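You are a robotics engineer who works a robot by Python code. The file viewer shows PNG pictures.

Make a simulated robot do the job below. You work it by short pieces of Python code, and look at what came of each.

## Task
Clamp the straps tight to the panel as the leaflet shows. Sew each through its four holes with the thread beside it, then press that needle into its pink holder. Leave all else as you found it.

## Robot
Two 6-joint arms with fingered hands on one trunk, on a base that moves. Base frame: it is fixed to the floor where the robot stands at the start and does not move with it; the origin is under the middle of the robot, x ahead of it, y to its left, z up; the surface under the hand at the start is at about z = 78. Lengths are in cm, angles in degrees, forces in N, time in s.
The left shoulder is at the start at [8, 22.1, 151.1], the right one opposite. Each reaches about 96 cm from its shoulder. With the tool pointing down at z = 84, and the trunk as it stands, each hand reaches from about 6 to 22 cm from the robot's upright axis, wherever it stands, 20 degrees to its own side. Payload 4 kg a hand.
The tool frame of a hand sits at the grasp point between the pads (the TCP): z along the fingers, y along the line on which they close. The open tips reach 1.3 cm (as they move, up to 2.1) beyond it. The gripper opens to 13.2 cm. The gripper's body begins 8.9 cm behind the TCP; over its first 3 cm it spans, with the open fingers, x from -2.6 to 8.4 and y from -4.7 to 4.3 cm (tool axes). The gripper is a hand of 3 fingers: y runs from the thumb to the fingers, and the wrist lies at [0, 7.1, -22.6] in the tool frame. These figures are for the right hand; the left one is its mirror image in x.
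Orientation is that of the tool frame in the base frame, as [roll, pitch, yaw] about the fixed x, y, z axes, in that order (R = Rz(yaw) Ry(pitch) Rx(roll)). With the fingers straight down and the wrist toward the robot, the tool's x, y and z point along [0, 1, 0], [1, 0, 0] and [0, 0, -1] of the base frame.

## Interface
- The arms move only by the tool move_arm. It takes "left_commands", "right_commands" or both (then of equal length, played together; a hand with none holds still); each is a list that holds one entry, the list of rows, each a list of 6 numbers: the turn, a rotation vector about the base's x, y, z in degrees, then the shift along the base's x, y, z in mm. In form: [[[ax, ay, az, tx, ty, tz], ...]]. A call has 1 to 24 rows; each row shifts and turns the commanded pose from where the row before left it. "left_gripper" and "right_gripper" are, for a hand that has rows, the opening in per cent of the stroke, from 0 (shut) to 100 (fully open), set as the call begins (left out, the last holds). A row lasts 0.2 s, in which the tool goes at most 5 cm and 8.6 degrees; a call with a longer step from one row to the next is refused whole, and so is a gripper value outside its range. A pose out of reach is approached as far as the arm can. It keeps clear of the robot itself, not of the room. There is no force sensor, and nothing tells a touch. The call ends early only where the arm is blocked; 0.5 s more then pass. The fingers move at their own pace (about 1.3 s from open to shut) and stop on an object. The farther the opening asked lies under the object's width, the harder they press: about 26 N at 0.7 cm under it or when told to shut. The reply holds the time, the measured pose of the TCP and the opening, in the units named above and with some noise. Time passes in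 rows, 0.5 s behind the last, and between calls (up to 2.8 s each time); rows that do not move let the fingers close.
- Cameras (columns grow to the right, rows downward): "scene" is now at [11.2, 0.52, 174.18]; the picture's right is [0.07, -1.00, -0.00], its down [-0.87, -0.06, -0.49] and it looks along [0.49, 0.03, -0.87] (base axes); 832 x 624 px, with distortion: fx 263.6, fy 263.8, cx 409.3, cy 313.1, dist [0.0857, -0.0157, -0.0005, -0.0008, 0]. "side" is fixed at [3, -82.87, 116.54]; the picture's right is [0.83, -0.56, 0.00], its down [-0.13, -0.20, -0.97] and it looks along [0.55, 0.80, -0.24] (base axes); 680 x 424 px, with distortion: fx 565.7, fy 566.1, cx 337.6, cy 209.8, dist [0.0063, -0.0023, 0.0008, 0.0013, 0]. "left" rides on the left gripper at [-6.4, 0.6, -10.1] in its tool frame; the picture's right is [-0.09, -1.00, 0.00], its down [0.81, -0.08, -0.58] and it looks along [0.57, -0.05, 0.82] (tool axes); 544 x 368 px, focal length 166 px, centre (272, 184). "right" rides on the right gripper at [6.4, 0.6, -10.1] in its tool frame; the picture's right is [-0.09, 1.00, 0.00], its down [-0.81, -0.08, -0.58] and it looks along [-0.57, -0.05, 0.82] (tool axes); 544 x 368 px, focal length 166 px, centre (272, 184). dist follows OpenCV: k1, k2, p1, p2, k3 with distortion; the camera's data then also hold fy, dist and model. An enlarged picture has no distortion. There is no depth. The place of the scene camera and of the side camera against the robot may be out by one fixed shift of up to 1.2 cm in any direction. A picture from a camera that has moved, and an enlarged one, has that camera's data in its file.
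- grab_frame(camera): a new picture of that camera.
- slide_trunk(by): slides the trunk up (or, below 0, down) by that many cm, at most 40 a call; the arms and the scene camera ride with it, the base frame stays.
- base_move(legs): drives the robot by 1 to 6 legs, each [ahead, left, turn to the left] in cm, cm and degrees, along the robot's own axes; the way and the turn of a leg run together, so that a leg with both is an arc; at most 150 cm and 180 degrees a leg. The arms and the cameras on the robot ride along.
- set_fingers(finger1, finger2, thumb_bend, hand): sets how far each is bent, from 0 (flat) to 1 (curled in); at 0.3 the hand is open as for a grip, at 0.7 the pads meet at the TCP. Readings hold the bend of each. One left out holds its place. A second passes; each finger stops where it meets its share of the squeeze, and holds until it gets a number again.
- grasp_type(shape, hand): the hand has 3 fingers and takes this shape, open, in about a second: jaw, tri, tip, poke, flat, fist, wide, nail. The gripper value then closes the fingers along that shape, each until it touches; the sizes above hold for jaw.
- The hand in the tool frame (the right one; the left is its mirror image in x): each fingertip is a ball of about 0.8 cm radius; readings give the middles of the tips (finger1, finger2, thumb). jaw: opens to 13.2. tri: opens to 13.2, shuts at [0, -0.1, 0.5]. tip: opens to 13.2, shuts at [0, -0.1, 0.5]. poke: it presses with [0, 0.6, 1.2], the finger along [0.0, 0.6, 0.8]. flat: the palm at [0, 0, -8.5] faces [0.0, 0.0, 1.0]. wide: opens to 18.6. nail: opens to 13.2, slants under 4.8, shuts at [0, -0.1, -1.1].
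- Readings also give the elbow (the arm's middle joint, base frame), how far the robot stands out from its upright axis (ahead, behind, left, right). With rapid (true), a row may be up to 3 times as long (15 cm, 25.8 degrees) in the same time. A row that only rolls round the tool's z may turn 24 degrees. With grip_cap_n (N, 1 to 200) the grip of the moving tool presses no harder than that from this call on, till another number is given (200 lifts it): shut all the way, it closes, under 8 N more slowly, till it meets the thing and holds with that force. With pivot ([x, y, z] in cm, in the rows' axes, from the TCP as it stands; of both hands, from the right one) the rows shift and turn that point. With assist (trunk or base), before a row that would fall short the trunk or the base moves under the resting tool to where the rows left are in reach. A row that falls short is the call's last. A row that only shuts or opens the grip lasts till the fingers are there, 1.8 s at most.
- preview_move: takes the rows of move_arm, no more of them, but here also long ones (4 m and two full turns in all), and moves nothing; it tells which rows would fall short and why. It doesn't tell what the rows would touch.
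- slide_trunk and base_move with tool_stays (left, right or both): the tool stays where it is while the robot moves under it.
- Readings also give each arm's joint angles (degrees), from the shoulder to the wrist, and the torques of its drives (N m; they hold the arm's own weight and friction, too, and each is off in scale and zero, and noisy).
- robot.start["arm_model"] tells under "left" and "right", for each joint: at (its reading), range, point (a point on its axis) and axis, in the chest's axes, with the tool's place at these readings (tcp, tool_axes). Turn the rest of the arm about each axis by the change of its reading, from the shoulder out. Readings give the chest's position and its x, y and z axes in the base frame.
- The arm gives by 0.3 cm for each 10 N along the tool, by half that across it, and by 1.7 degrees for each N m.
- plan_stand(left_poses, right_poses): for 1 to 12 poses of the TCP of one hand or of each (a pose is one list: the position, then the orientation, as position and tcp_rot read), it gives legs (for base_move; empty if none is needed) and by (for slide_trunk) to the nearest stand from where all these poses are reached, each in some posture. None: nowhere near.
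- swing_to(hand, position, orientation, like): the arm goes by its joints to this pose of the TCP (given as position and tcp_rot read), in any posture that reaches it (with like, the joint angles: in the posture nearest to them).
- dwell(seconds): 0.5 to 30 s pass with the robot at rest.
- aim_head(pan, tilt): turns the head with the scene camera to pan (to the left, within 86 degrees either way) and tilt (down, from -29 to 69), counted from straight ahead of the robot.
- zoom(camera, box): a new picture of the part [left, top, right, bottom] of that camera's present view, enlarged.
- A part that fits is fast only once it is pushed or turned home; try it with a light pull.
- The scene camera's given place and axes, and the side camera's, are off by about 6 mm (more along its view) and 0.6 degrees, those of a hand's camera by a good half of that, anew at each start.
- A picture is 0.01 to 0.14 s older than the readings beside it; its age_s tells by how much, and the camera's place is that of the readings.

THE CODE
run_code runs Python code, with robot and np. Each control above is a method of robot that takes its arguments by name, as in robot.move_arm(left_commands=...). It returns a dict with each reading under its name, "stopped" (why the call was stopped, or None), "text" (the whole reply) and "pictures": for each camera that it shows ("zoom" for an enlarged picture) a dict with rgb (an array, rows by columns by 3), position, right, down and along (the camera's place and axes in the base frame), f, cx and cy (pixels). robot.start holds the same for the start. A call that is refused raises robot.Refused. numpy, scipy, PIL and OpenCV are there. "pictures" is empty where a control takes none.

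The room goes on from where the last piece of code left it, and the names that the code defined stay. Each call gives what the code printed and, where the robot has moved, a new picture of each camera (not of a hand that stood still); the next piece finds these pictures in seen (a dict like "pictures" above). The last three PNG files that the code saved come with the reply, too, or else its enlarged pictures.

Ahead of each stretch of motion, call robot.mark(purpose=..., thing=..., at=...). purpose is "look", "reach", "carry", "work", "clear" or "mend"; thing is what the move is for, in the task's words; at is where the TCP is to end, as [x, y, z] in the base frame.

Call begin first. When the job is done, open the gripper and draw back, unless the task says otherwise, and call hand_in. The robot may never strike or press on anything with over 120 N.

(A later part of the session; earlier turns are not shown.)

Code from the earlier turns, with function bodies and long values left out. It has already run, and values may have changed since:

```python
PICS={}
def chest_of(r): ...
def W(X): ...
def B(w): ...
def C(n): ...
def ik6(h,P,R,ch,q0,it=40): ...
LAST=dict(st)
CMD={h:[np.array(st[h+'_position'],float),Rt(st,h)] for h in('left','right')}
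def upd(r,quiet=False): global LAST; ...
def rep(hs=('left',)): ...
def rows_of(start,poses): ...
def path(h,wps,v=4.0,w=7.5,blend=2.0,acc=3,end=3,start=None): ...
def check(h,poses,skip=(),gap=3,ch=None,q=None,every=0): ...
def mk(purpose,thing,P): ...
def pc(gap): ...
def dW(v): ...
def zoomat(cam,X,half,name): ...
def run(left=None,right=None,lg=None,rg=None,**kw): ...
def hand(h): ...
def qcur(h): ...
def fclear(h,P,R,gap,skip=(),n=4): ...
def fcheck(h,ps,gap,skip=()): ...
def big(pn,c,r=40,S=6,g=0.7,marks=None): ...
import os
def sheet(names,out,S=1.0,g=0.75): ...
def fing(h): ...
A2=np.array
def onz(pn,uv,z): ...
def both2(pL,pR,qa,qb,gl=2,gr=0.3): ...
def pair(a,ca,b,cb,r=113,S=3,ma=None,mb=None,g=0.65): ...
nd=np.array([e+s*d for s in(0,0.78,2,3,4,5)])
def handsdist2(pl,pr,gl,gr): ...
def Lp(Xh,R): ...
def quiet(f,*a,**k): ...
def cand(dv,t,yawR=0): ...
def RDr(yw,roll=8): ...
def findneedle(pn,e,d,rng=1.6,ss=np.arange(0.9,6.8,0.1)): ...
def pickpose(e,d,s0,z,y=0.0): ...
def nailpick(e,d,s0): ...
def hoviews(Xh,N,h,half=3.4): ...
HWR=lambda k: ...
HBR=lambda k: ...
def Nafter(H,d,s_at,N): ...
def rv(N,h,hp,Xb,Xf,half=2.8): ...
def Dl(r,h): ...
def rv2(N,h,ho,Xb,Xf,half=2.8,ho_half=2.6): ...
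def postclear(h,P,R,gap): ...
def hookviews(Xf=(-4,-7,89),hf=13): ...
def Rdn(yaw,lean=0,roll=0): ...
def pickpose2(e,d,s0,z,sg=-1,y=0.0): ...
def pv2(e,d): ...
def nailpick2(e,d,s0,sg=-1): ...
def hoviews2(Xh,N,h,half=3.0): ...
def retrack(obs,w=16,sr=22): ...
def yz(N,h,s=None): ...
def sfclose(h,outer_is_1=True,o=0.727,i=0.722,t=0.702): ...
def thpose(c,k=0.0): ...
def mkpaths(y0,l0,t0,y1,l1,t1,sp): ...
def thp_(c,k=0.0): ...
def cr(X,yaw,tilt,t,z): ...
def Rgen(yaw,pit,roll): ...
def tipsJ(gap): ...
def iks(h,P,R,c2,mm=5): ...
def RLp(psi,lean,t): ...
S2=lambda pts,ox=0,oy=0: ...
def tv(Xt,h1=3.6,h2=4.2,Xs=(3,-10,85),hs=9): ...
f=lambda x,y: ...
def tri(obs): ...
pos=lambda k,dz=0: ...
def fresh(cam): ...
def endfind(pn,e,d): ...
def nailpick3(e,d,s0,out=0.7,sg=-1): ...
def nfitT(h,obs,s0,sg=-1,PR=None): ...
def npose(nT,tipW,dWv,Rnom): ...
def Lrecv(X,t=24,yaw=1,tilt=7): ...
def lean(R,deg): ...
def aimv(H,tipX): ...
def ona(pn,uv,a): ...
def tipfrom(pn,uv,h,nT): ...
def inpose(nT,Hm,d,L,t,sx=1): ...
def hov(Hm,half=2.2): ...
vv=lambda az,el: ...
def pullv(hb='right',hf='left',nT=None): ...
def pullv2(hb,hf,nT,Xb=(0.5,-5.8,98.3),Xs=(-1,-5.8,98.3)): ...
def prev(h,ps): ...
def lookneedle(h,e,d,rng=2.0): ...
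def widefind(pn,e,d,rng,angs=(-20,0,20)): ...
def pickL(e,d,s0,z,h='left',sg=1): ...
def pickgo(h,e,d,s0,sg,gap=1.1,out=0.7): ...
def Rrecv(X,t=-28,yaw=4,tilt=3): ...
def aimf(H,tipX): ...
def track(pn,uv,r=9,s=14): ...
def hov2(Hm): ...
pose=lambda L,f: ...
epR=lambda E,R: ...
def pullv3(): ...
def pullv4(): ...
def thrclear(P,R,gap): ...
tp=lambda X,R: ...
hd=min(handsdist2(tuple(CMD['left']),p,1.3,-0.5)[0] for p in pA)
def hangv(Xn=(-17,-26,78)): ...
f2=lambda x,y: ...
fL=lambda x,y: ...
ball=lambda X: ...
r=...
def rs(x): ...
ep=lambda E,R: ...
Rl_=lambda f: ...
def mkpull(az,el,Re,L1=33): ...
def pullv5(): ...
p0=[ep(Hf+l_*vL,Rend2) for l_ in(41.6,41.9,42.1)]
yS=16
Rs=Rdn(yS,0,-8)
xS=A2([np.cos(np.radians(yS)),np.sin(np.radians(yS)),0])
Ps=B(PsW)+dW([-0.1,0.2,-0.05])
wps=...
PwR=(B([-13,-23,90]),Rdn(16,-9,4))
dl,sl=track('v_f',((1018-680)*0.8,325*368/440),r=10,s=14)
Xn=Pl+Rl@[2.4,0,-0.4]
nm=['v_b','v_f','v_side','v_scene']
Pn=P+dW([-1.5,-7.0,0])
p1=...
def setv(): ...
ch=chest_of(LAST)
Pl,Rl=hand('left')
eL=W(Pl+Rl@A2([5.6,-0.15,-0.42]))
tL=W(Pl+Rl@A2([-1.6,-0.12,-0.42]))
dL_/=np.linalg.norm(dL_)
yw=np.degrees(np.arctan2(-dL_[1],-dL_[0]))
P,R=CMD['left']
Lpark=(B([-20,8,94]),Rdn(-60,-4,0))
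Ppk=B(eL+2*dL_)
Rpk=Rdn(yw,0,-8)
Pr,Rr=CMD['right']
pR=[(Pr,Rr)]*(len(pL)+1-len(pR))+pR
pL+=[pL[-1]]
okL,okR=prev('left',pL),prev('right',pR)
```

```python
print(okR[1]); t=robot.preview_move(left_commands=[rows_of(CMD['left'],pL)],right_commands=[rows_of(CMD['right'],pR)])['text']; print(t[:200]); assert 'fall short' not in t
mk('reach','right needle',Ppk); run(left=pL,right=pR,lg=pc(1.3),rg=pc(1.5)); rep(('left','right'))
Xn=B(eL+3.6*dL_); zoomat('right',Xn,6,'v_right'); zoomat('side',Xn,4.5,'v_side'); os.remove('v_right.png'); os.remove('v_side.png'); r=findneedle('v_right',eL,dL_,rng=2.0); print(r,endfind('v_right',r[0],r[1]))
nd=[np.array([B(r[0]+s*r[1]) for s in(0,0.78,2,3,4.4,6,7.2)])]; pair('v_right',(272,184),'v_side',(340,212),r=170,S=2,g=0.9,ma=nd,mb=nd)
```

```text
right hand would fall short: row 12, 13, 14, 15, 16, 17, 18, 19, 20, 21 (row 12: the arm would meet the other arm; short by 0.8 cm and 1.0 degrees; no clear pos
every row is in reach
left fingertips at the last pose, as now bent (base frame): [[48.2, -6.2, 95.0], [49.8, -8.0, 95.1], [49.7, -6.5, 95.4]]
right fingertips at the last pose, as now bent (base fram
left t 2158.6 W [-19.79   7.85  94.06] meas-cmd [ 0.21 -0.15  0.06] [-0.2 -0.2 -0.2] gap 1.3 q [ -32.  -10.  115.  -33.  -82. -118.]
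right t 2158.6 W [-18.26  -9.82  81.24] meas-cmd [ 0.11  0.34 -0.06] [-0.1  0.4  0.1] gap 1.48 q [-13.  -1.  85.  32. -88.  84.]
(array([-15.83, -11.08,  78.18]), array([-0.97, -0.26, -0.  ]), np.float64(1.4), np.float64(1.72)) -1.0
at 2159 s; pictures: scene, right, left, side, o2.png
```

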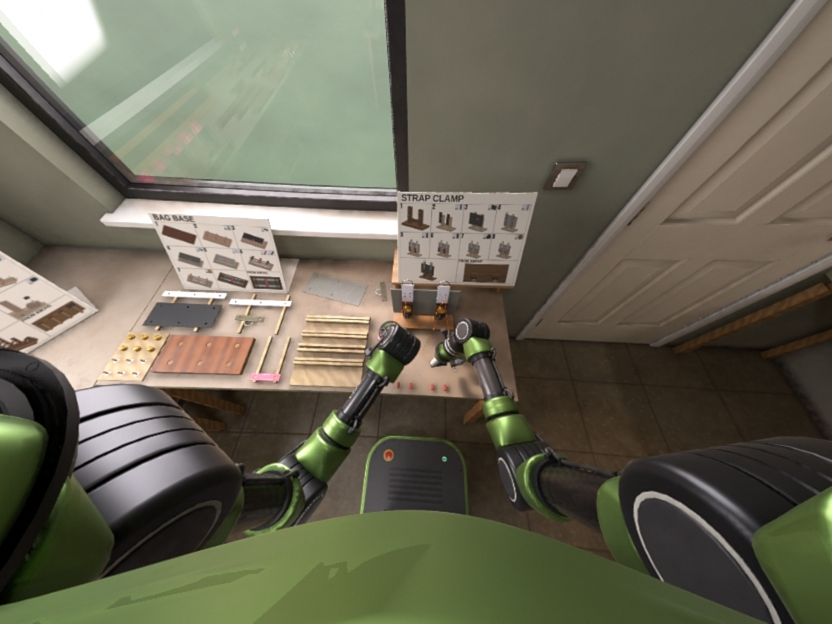

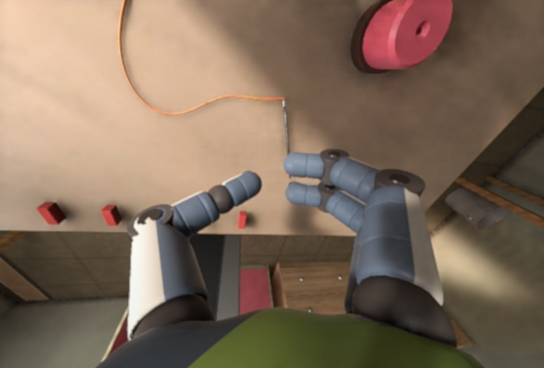

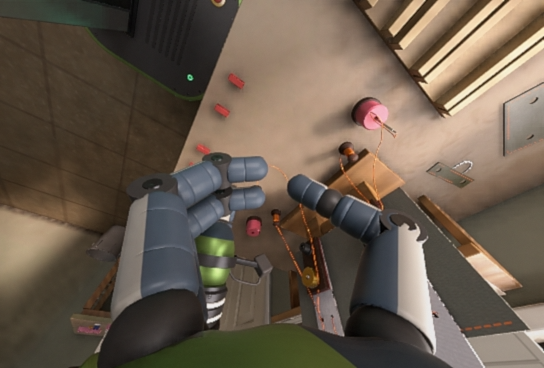

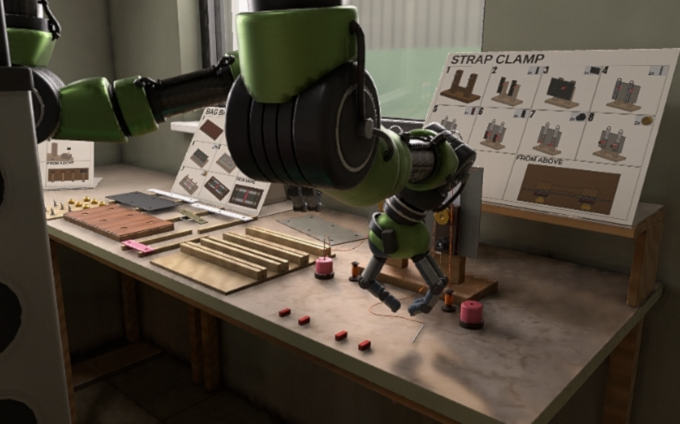

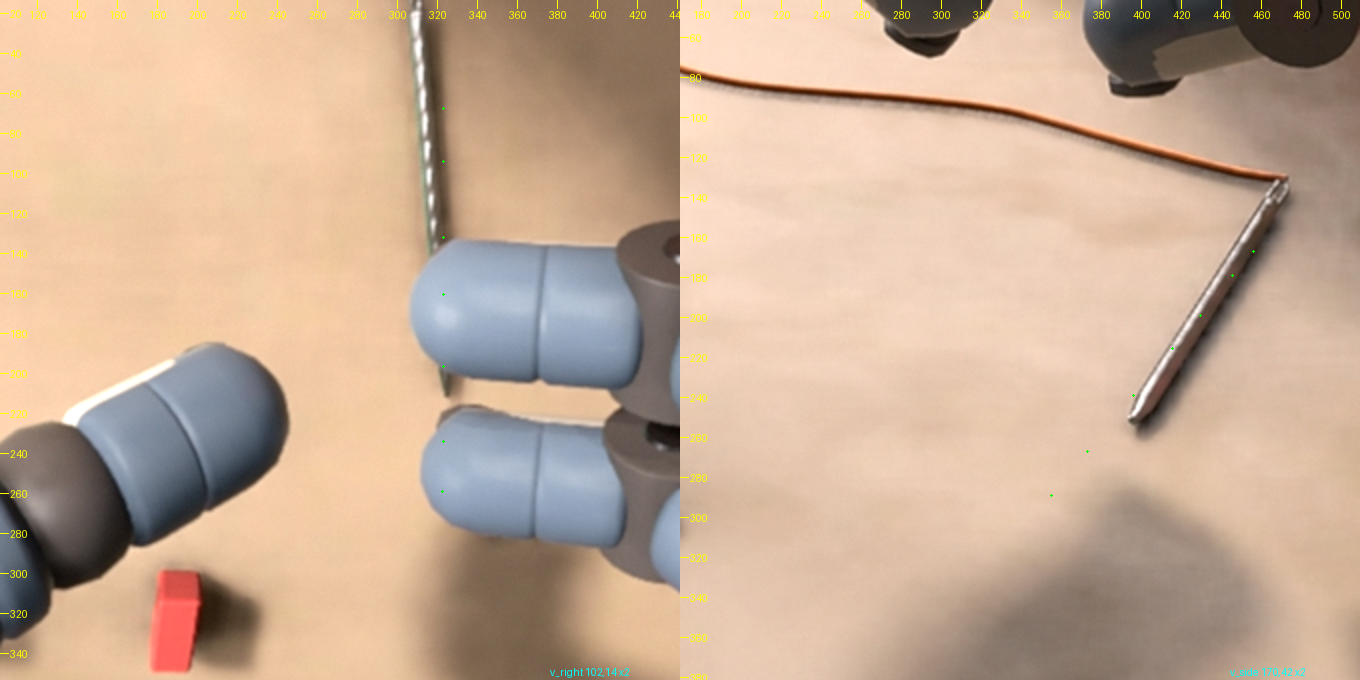

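```python
tH=onz('v_right',(324.5,212),78.18); oH=onz('v_right',(309,20),78.18); d1=(tH-oH)/np.linalg.norm(tH-oH); e1=tH-7.15*d1; print(e1,d1,'side',onz('v_side',(470,132),78.18),onz('v_side',(396,252),78.18))
dl,sl=track('v_side',(398,248),r=10,s=60); mvv=onz('v_side',A2([398,248])+dl,78.18)-onz('v_side',(398,248),78.18); print(dl,sl,mvv); assert sl>0.6 and np.linalg.norm(mvv)<2.5
e1b=e1+mvv*1.25
Pg,Rg=pickL(e1b,d1,1.9,79.0,'right',-1); cl=[c for c in fclear('right',Pg,Rg,1.4,n=5) if c[1]!='table']; print(cl[:2]); assert cl[0][0]>0.5
mk('reach','right needle',Pg); run(right=path('right',[(Pg,Rg)],v=1.3,w=4,acc=2,end=3),rg=pc(1.4))
zoomat('right',B(e1b+3.6*d1),4.6,'p_right'); os.remove('p_right.png'); r2=findneedle('p_right',e1b,d1,rng=0.7); o=endfind('p_right',r2[0],r2[1]); print(r2,o); e2=r2[0]+np.clip(o-0.3,-0.4,0.4)*r2[1]
big('p_right',(272,184),r=170,S=2,g=0.9,marks=[np.array([B(e2+s*r2[1]) for s in(0,0.78,2,3,4.4,6,7.2)])]).save('o2.png')
assert r2[2]>1.5 and abs(r2[3])<0.5 and abs(o)<0.9
pickgo('right',e2,r2[1],1.9,-1,gap=1.2)
```

```text
[-13.92 -10.1   78.18] [-0.95 -0.33  0.  ] side [-13.89 -10.19  78.18] [-20.62 -12.59  78.18]
[23. -1.] 0.97 [ 0.41 -0.38  0.  ]
[(0.7, 'holdR', 'hub'), (3.9, 'nutR', 'cam')]
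(array([-13.37, -10.67,  78.18]), array([-0.95, -0.32,  0.  ]), np.float64(5.3), np.float64(0.06)) -0.2
[(0.4, 'holdR', 'hub'), (3.8, 'capR', 'cam')]
right t 2166.9 [[1.18, 0.29, -1.1], [-1.16, 0.38, -1.16], [-0.04, -0.38, -1.31]] D 0.71
right t 2166.9 W [-14.8  -11.2   77.65] meas-cmd [0.08 0.26 0.13] [-0.1  0.5  0. ] gap 0.0 q [-10.   6.  71.  32. -84.  76.]
right t 2168.9 [[1.19, 0.37, -0.98], [-1.22, 0.49, -1.02], [0.08, -0.47, -1.23]] D 0.90
at 2169 s; pictures: scene, right, side, o2.png, o1.png
```

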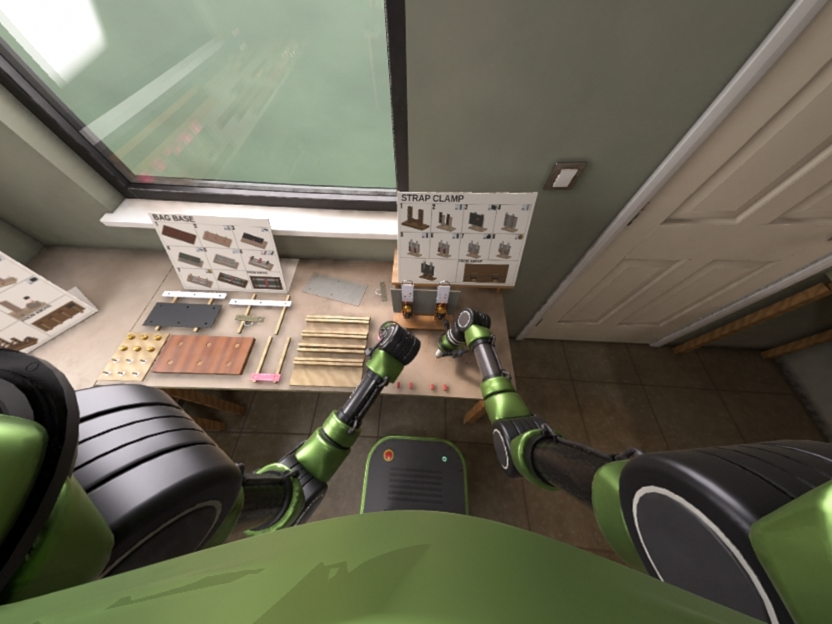

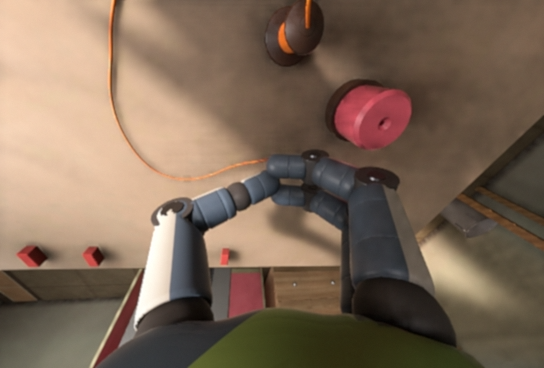

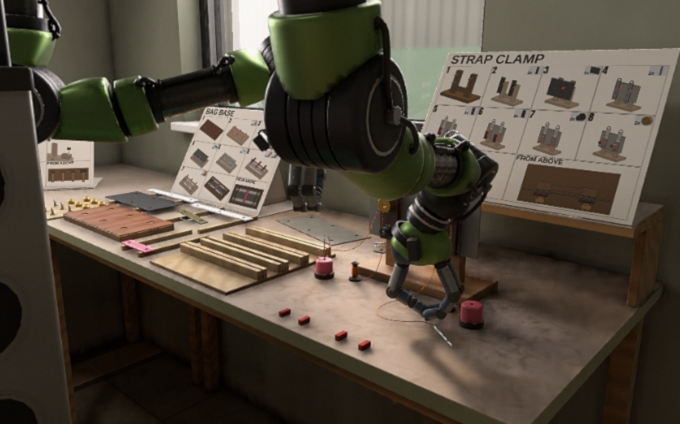

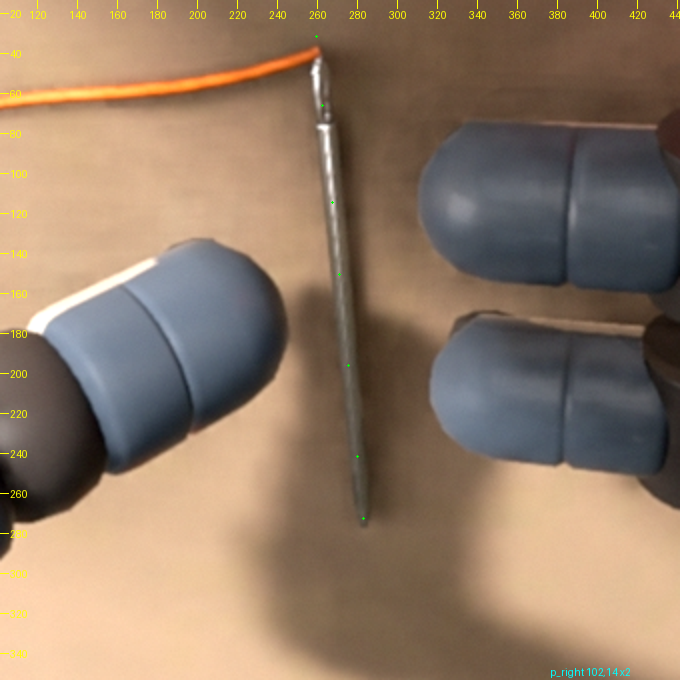

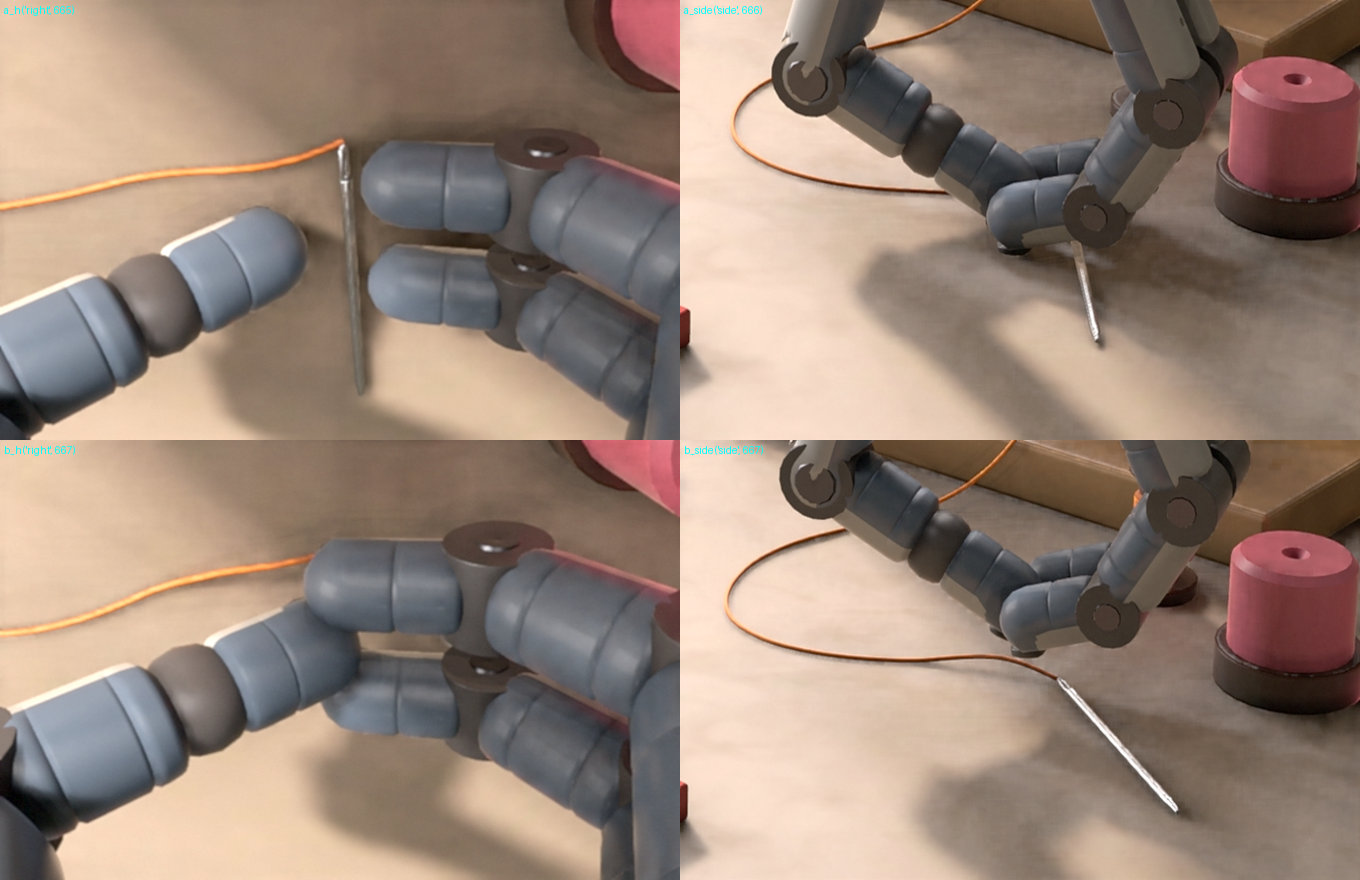

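```python
eS,tS=onz('b_side',(1058-680,(679-440)*424/440),78.18),onz('b_side',(1177-680,(810-440)*424/440),78.18); print(eS,tS,np.linalg.norm(tS-eS),np.degrees(np.arctan2(*(tS-eS)[1::-1])))
for c in('side','right','left'): fresh(c)
Xn=B((eS+tS)/2); zoomat('side',Xn,4.5,'v_side'); zoomat('right',Xn,7,'v_right'); os.remove('v_side.png'); os.remove('v_right.png'); ms=[np.array([B(eS),B(tS)])]; pair('v_side',(340,212),'v_right',(272,184),r=170,S=2,ma=ms,mb=ms,g=0.9)
```

```text
[-13.4  -11.42  78.18] [-17.32 -17.27  78.18] 7.038671139229114 -123.77809694460679
at 2173 s; pictures: o2.png
```

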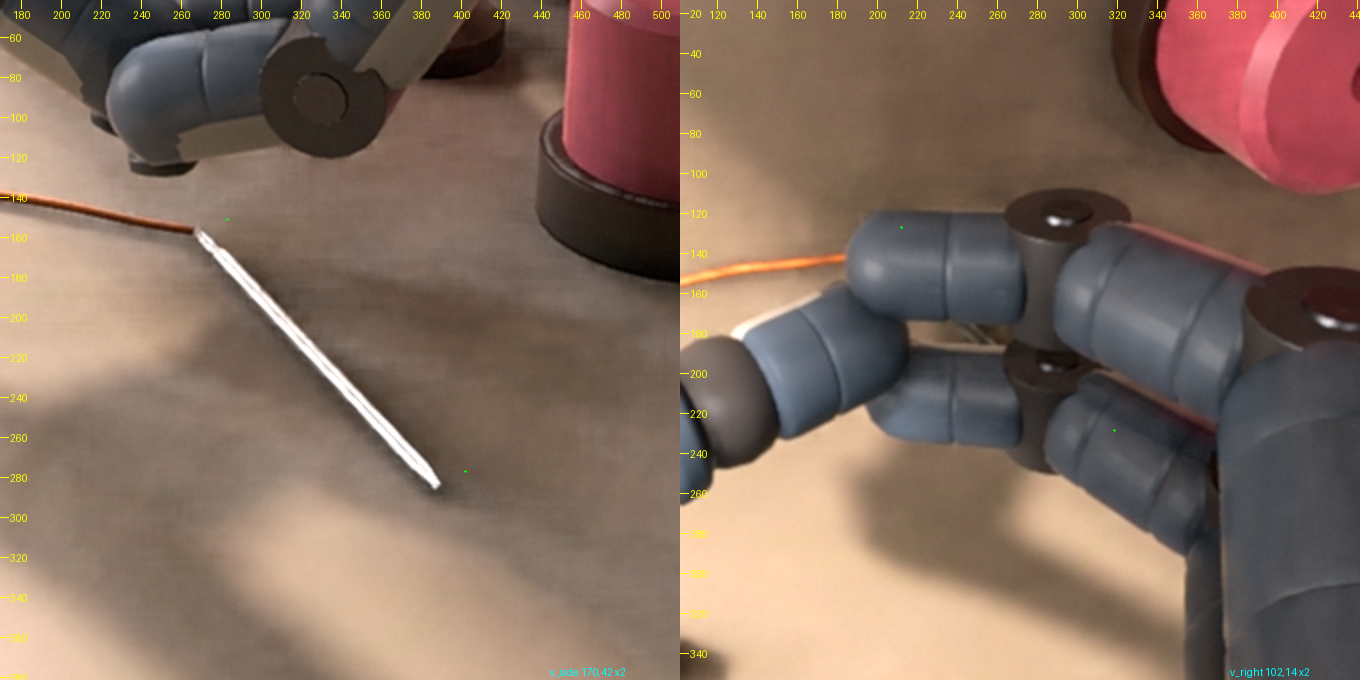

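```python
def sidefind(e,d,rng=2.5):
    fresh('side'); zoomat('side',B(e+3.6*d),4.5,'v_side'); os.remove('v_side.png'); return widefind('v_side',e,d,rng,angs=(-12,0,12))
e0_,t0_=onz('v_side',(267,156),78.18),onz('v_side',(388,285),78.18); d0=(t0_-e0_)/np.linalg.norm(t0_-e0_); print(e0_,d0); old=PICS['v_side']
for k in range(2):
    upd(robot.dwell(seconds=4.0)); dl,sl=track('v_side',(384,281),r=9,s=70); print(LAST['t'],dl,sl,onz('v_side',A2([384,281])+dl,78.18)-onz('v_side',(384,281),78.18))
e1,d1,sc=sidefind(e0_+[-1,0.6,0],d0); print(e1,d1,sc); big('v_side',(340,212),r=170,S=2,g=0.9,marks=[np.array([B(e1+s*d1) for s in(0,0.78,2,3,4.4,6,7.2)])]).save('o2.png')
for s0 in(1.9,3.6,5.4):
    Pg,Rg=pickL(e1,d1,s0,77.6,'right',-1); print(s0,[c for c in fclear('right',Pg,Rg,1.5,n=5) if c[1]!='table'][:2],ik6('right',Pg,Rg,ch,qcur('right'))[0].round())
```

```text
[-13.93 -11.28  78.18] [-0.55 -0.83  0.  ]
2179.8 [-13. -53.] 0.66 [2.16 1.68 0.  ]
2184.2 [-13. -53.] 0.64 [2.16 1.68 0.  ]
[-13.67 -11.31  78.18] [-0.64 -0.77  0.  ] 1.5
1.9 [(-0.8, 'holdR', 'fing'), (3.8, 'spoolR', 'hub')] [ -9.   9.  67.  24. -98.  47.]
3.6 [(0.2, 'holdR', 'fing'), (3.9, 'blk3', 'thumb')] [ -7.   7.  70.  23. -99.  46.]
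5.4 [(1.2, 'holdR', 'hub'), (3.7, 'blk3', 'thumb')] [  -5.    5.   73.   22. -100.   45.]
at 2187 s; pictures: scene, side, o2.png
```

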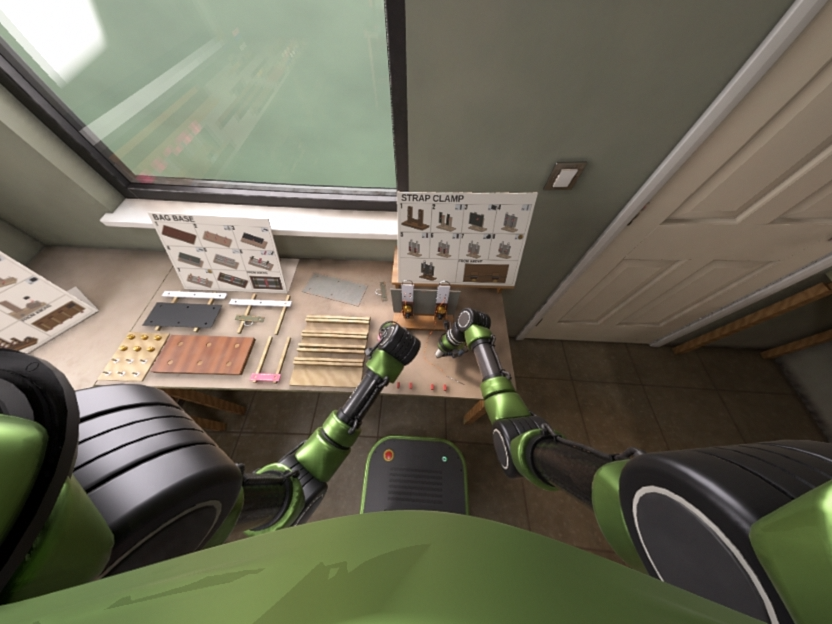

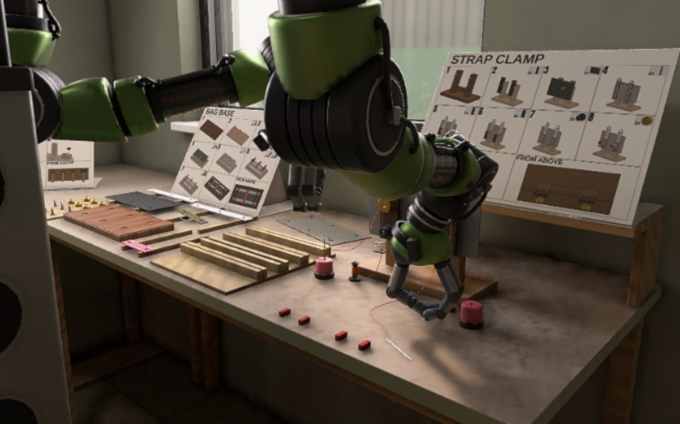

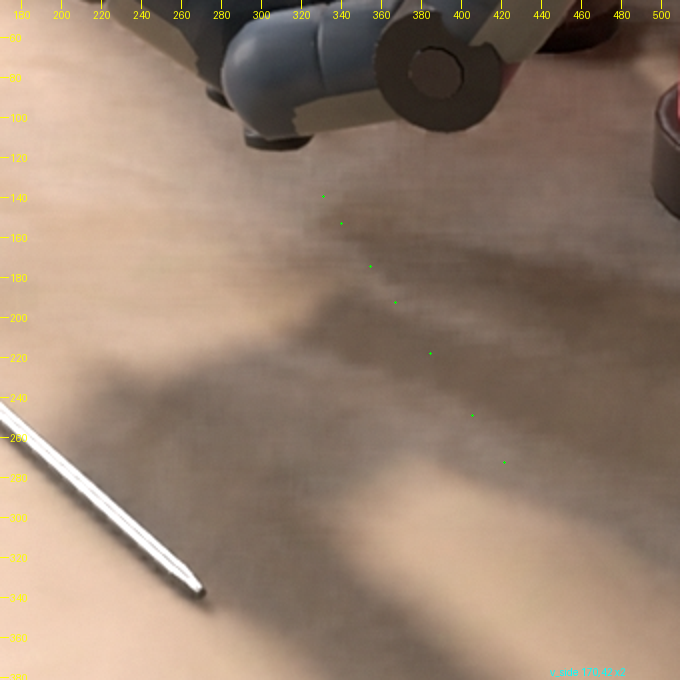

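```python
tq=onz('v_side',(270,338),78.18); oq=onz('v_side',(170,245),78.18); dq=(tq-oq)/np.linalg.norm(tq-oq); eq=tq-7.15*dq; print(eq,dq,np.degrees(np.arctan2(dq[1],dq[0])))
fresh('side'); fresh('right'); Xn=B(eq+3.6*dq+[-1.5,0.5,0]); zoomat('side',Xn,5,'v_side'); zoomat('right',Xn,7,'v_right'); os.remove('v_side.png'); os.remove('v_right.png'); ms=[np.array([B(eq),B(tq)])]; pair('v_side',(340,212),'v_right',(272,184),r=170,S=2,ma=ms,mb=ms,g=0.9)
```

```text
[-20.11  -9.55  78.18] [-0.45 -0.89  0.  ] -116.50703173837856
at 2191 s; pictures: o2.png
```

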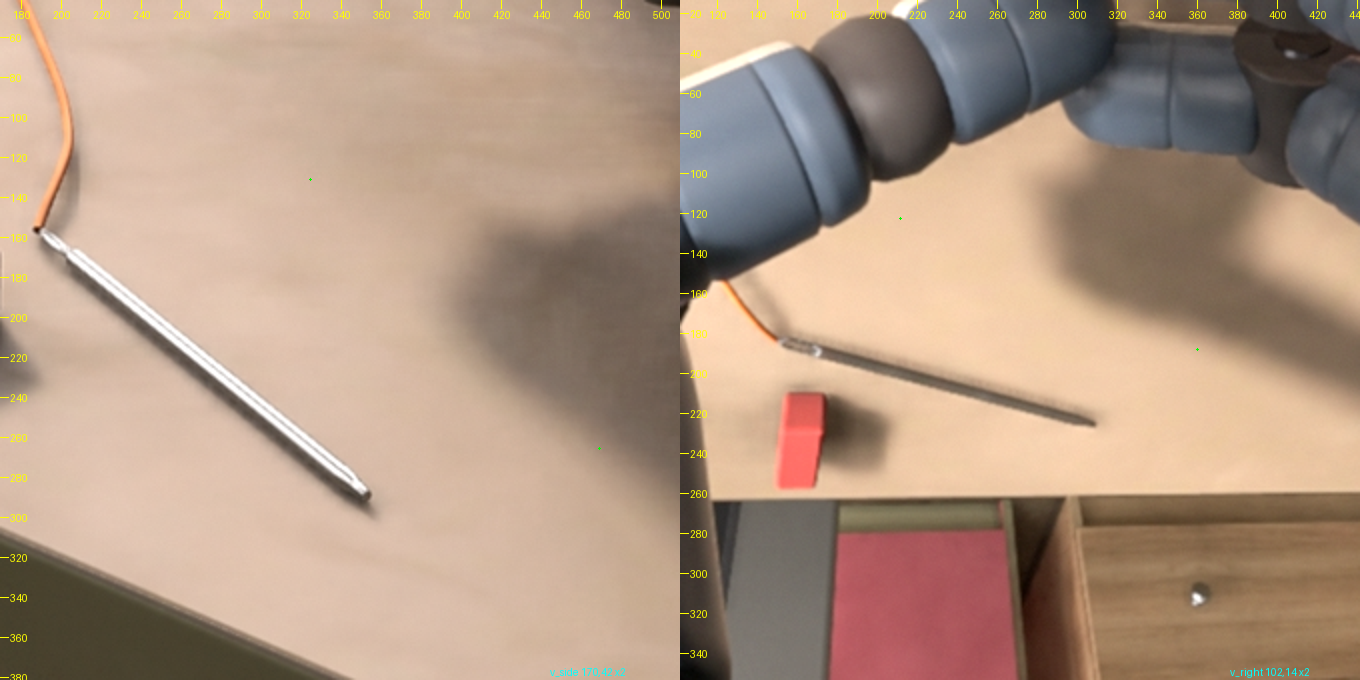

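```python
Xn=B([-25,-11,78.2])
for k in range(4):
    if k: upd(robot.dwell(seconds=1.5))
    fresh('side'); zoomat('side',Xn,6,'n%d'%k); os.remove('n%d.png'%k)
sheet(['n0','n1','n2','n3'],'o1.png',g=0.9); print(LAST['t'])
```

```text
2199.4
at 2200 s; pictures: scene, side, o1.png
```

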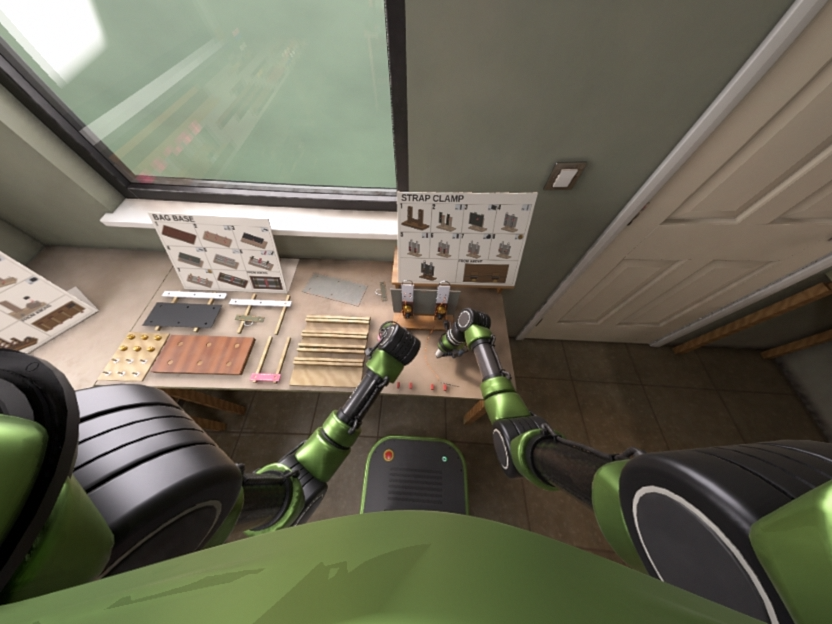

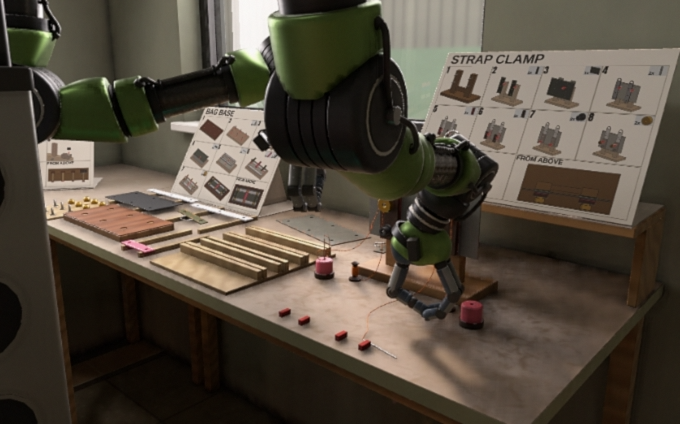

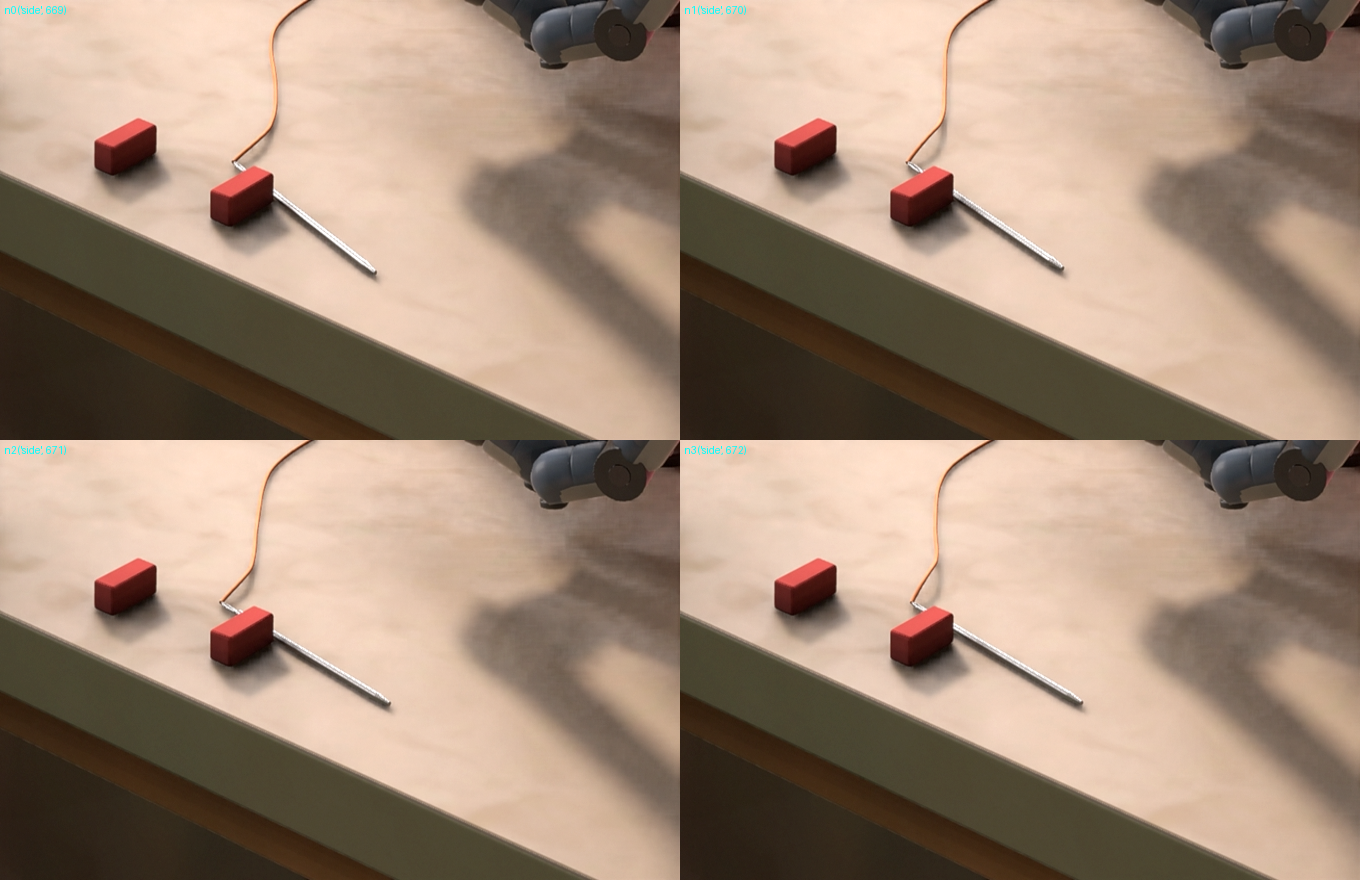

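```python
from scipy import ndimage as ndi
def sidetrack(c,dguess,half=7,pn='v_side'):
    fresh('side'); zoomat('side',B([c[0],c[1],78.2]),half,pn); os.remove(pn+'.png'); a=np.asarray(PICS[pn]['rgb']).astype(float); b=a[...,2]; rat=(a[...,2]+4)/(a[...,0]+4)
    m=(rat>0.90)&(b>ndi.median_filter(b,21)+22); lab,n=ndi.label(ndi.binary_dilation(m,iterations=3)); best=None
    for i in range(1,n+1):
        ys,xs=np.nonzero((lab==i)&m)
        if len(ys)<25: continue
        X=np.array([onz(pn,(x,y),78.24) for x,y in zip(xs[::max(1,len(xs)//150)],ys[::max(1,len(xs)//150)])])[:,:2]; mu=X.mean(0); u_,s_,vt=np.linalg.svd(X-mu,full_matrices=False); d=vt[0]*np.sign(vt[0]@dguess[:2]); t=(X-mu)@d; ln=t.max()-t.min(); wd=((X-mu)@vt[1]).std()
        if 3<ln<8 and wd<0.2 and(best is None or ln>best[0]): best=(ln,mu+d*t.max(),d)
    if best is None: return None
    d=np.r_[best[2],0]; tip=np.r_[best[1],78.18]+0.1*d; return tip-7.2*d,d,round(best[0],1)
cur=(A2([-24.6,-6.5,78.18]),A2([-0.1,-1,0]))
for k in range(4):
    if k: upd(robot.dwell(seconds=1.5))
    r=sidetrack(cur[0]+3.6*cur[1],cur[1]); print(LAST['t'],r and (r[0].round(2),round(np.degrees(np.arctan2(r[1][1],r[1][0]))),r[2])); cur=r or cur
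big('v_side',(340,212),r=170,S=2,g=0.9,marks=[np.array([B(cur[0]+s*cur[1]) for s in(0,0.78,2,3,4.4,6,7.2)])]).save('o2.png')
```

```text
2199.4 (array([-24.06,  -7.02,  78.18]), -100, np.float64(6.2))
2206.1 (array([-24.38,  -6.86,  78.18]), -100, np.float64(5.7))
2209.7 (array([-24.82,  -6.25,  78.18]), -94, np.float64(4.7))
2213.1 (array([-25.08,  -5.9 ,  78.18]), -89, np.float64(4.4))
at 2213 s; pictures: scene, side, o2.png
```

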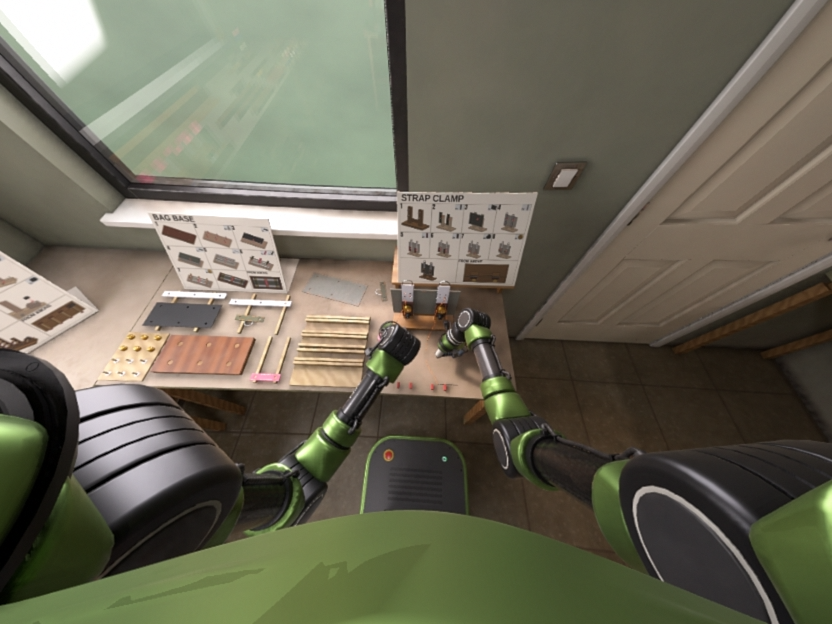

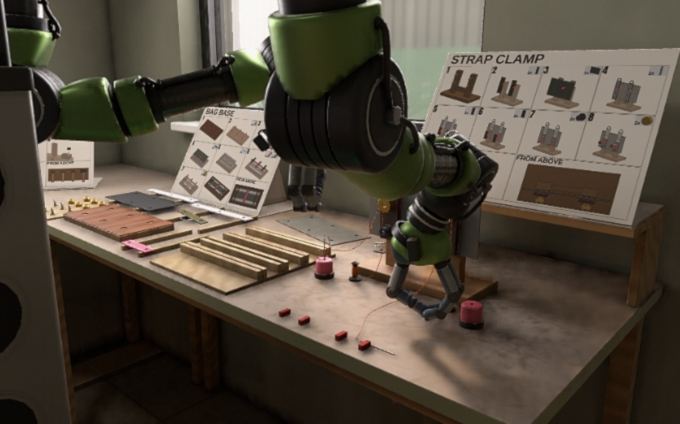

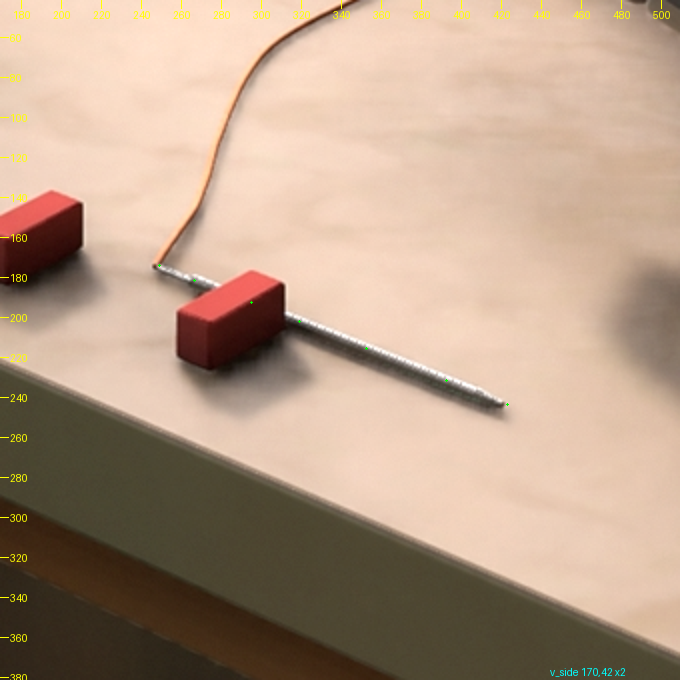

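```python
r=sidetrack(cur[0]+3.6*cur[1],cur[1]); print(r); cur=r or cur; e1,d1=cur[0],cur[1]; yw=np.degrees(np.arctan2(-d1[1],-d1[0])); ch=chest_of(LAST)
Pg,Rg=pickL(e1,d1,5.1,79.4,'right',-1); P,R=CMD['right']
pR=path('right',[(P+dW([-1.2,0.3,1.8]),Rdn(24,0,-11)),(Pg*0.6+P*0.4+[0,0,2.3],Rdn(yw*0.62+7,0,-19)),(Pg+[0,0,1.2],Rdn(yw,0,-13)),(Pg,Rg)],v=1.5,w=7.5,blend=1.2,acc=2,end=3); check('right',pR,gap=1.6); fcheck('right',pR,1.6)
both2([tuple(CMD['left'])]*len(pR),pR,qcur('left'),qcur('right'),1.3,1.6); Pd,Rd=pickL(e1,d1,5.1,77.6,'right',-1); print([c for c in fclear('right',Pd,Rd,1.6,n=5) if c[1]!='table'][:2]); ok,t=prev('right',pR+[(Pd,Rd)]); print(ok,t); assert ok
mk('mend','right needle',Pg); run(right=pR,rg=pc(1.6)); rep(('right',))
zoomat('right',B(e1+4*d1),5.2,'p_right'); zoomat('side',B(e1+4*d1),4,'v_side'); os.remove('p_right.png'); os.remove('v_side.png'); r2=findneedle('p_right',e1,d1,rng=0.8); o=endfind('p_right',r2[0],r2[1]); print(r2,o)
nd=[np.array([B(r2[0]+s*r2[1]) for s in(0,0.78,2,3,4.4,6,7.2)])]; pair('p_right',(272,184),'v_side',(340,212),r=170,S=2,g=0.9,ma=nd,mb=nd)
```

```text
(array([-25.42,  -5.39,  78.18]), array([ 0.14, -0.99,  0.  ]), np.float64(3.9))
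right 14 rows; ikerr 0.0 joint margin (np.float64(2.2), 13, array([ -20.,   -4.,   85.,    6., -113.,   12.])) max step 7 end q [ -20.   -4.   85.    6. -113.   12.] 
   clear [(-0.1, 'table', 'tip', 13), (0.6, 'holdR', 'tip', 0), (1.2, 'blk3', 'tip', 12), (2.7, 'nutR', 'cam', 0)]
  fine right [(0.3, 'holdR', 'hub', 0), (1.5, 'blk3', 'thumb', 13), (1.5, 'table', 'thumb', 13), (3.2, 'nutR', 'cam', 0), (4.3, 'spoolR', 'hub', 0)]
arms (np.float64(6.2), 'tip', 'cam') [11.1, 10.1, 9.7, 9.5, 9.0, 7.8, 6.8, 6.3, 6.2, 6.5, 7.1, 8.0, 8.3, 8.3] 
 hands [11.2, 10.0, 9.5, 9.3, 9.2, 7.7, 6.5, 5.9, 5.9, 6.3, 6.9, 7.6, 8.0, 8.0]
[(1.0, 'blk3', 'fing'), (4.3, 'blk2', 'fing')]
True every row is in reach
right fingertips at the last pose, as now bent (base frame): [[48.9, -24.3, 78.7], [49.8, -26.6, 78.7], [48.6, -25.7, 78.8]]
right t 2221.9 W [-24.36 -10.21  79.45] meas-cmd [ 0.32  0.37 -0.04] [-0.3 -0.3 -0.1] gap 1.57 q [ -21.   -4.   86.    7. -113.   13.]
(array([-25.68,  -5.49,  78.18]), array([ 0.32, -0.95,  0.  ]), np.float64(1.6), np.float64(0.4)) 0.85
at 2222 s; pictures: scene, right, side, o2.png
```

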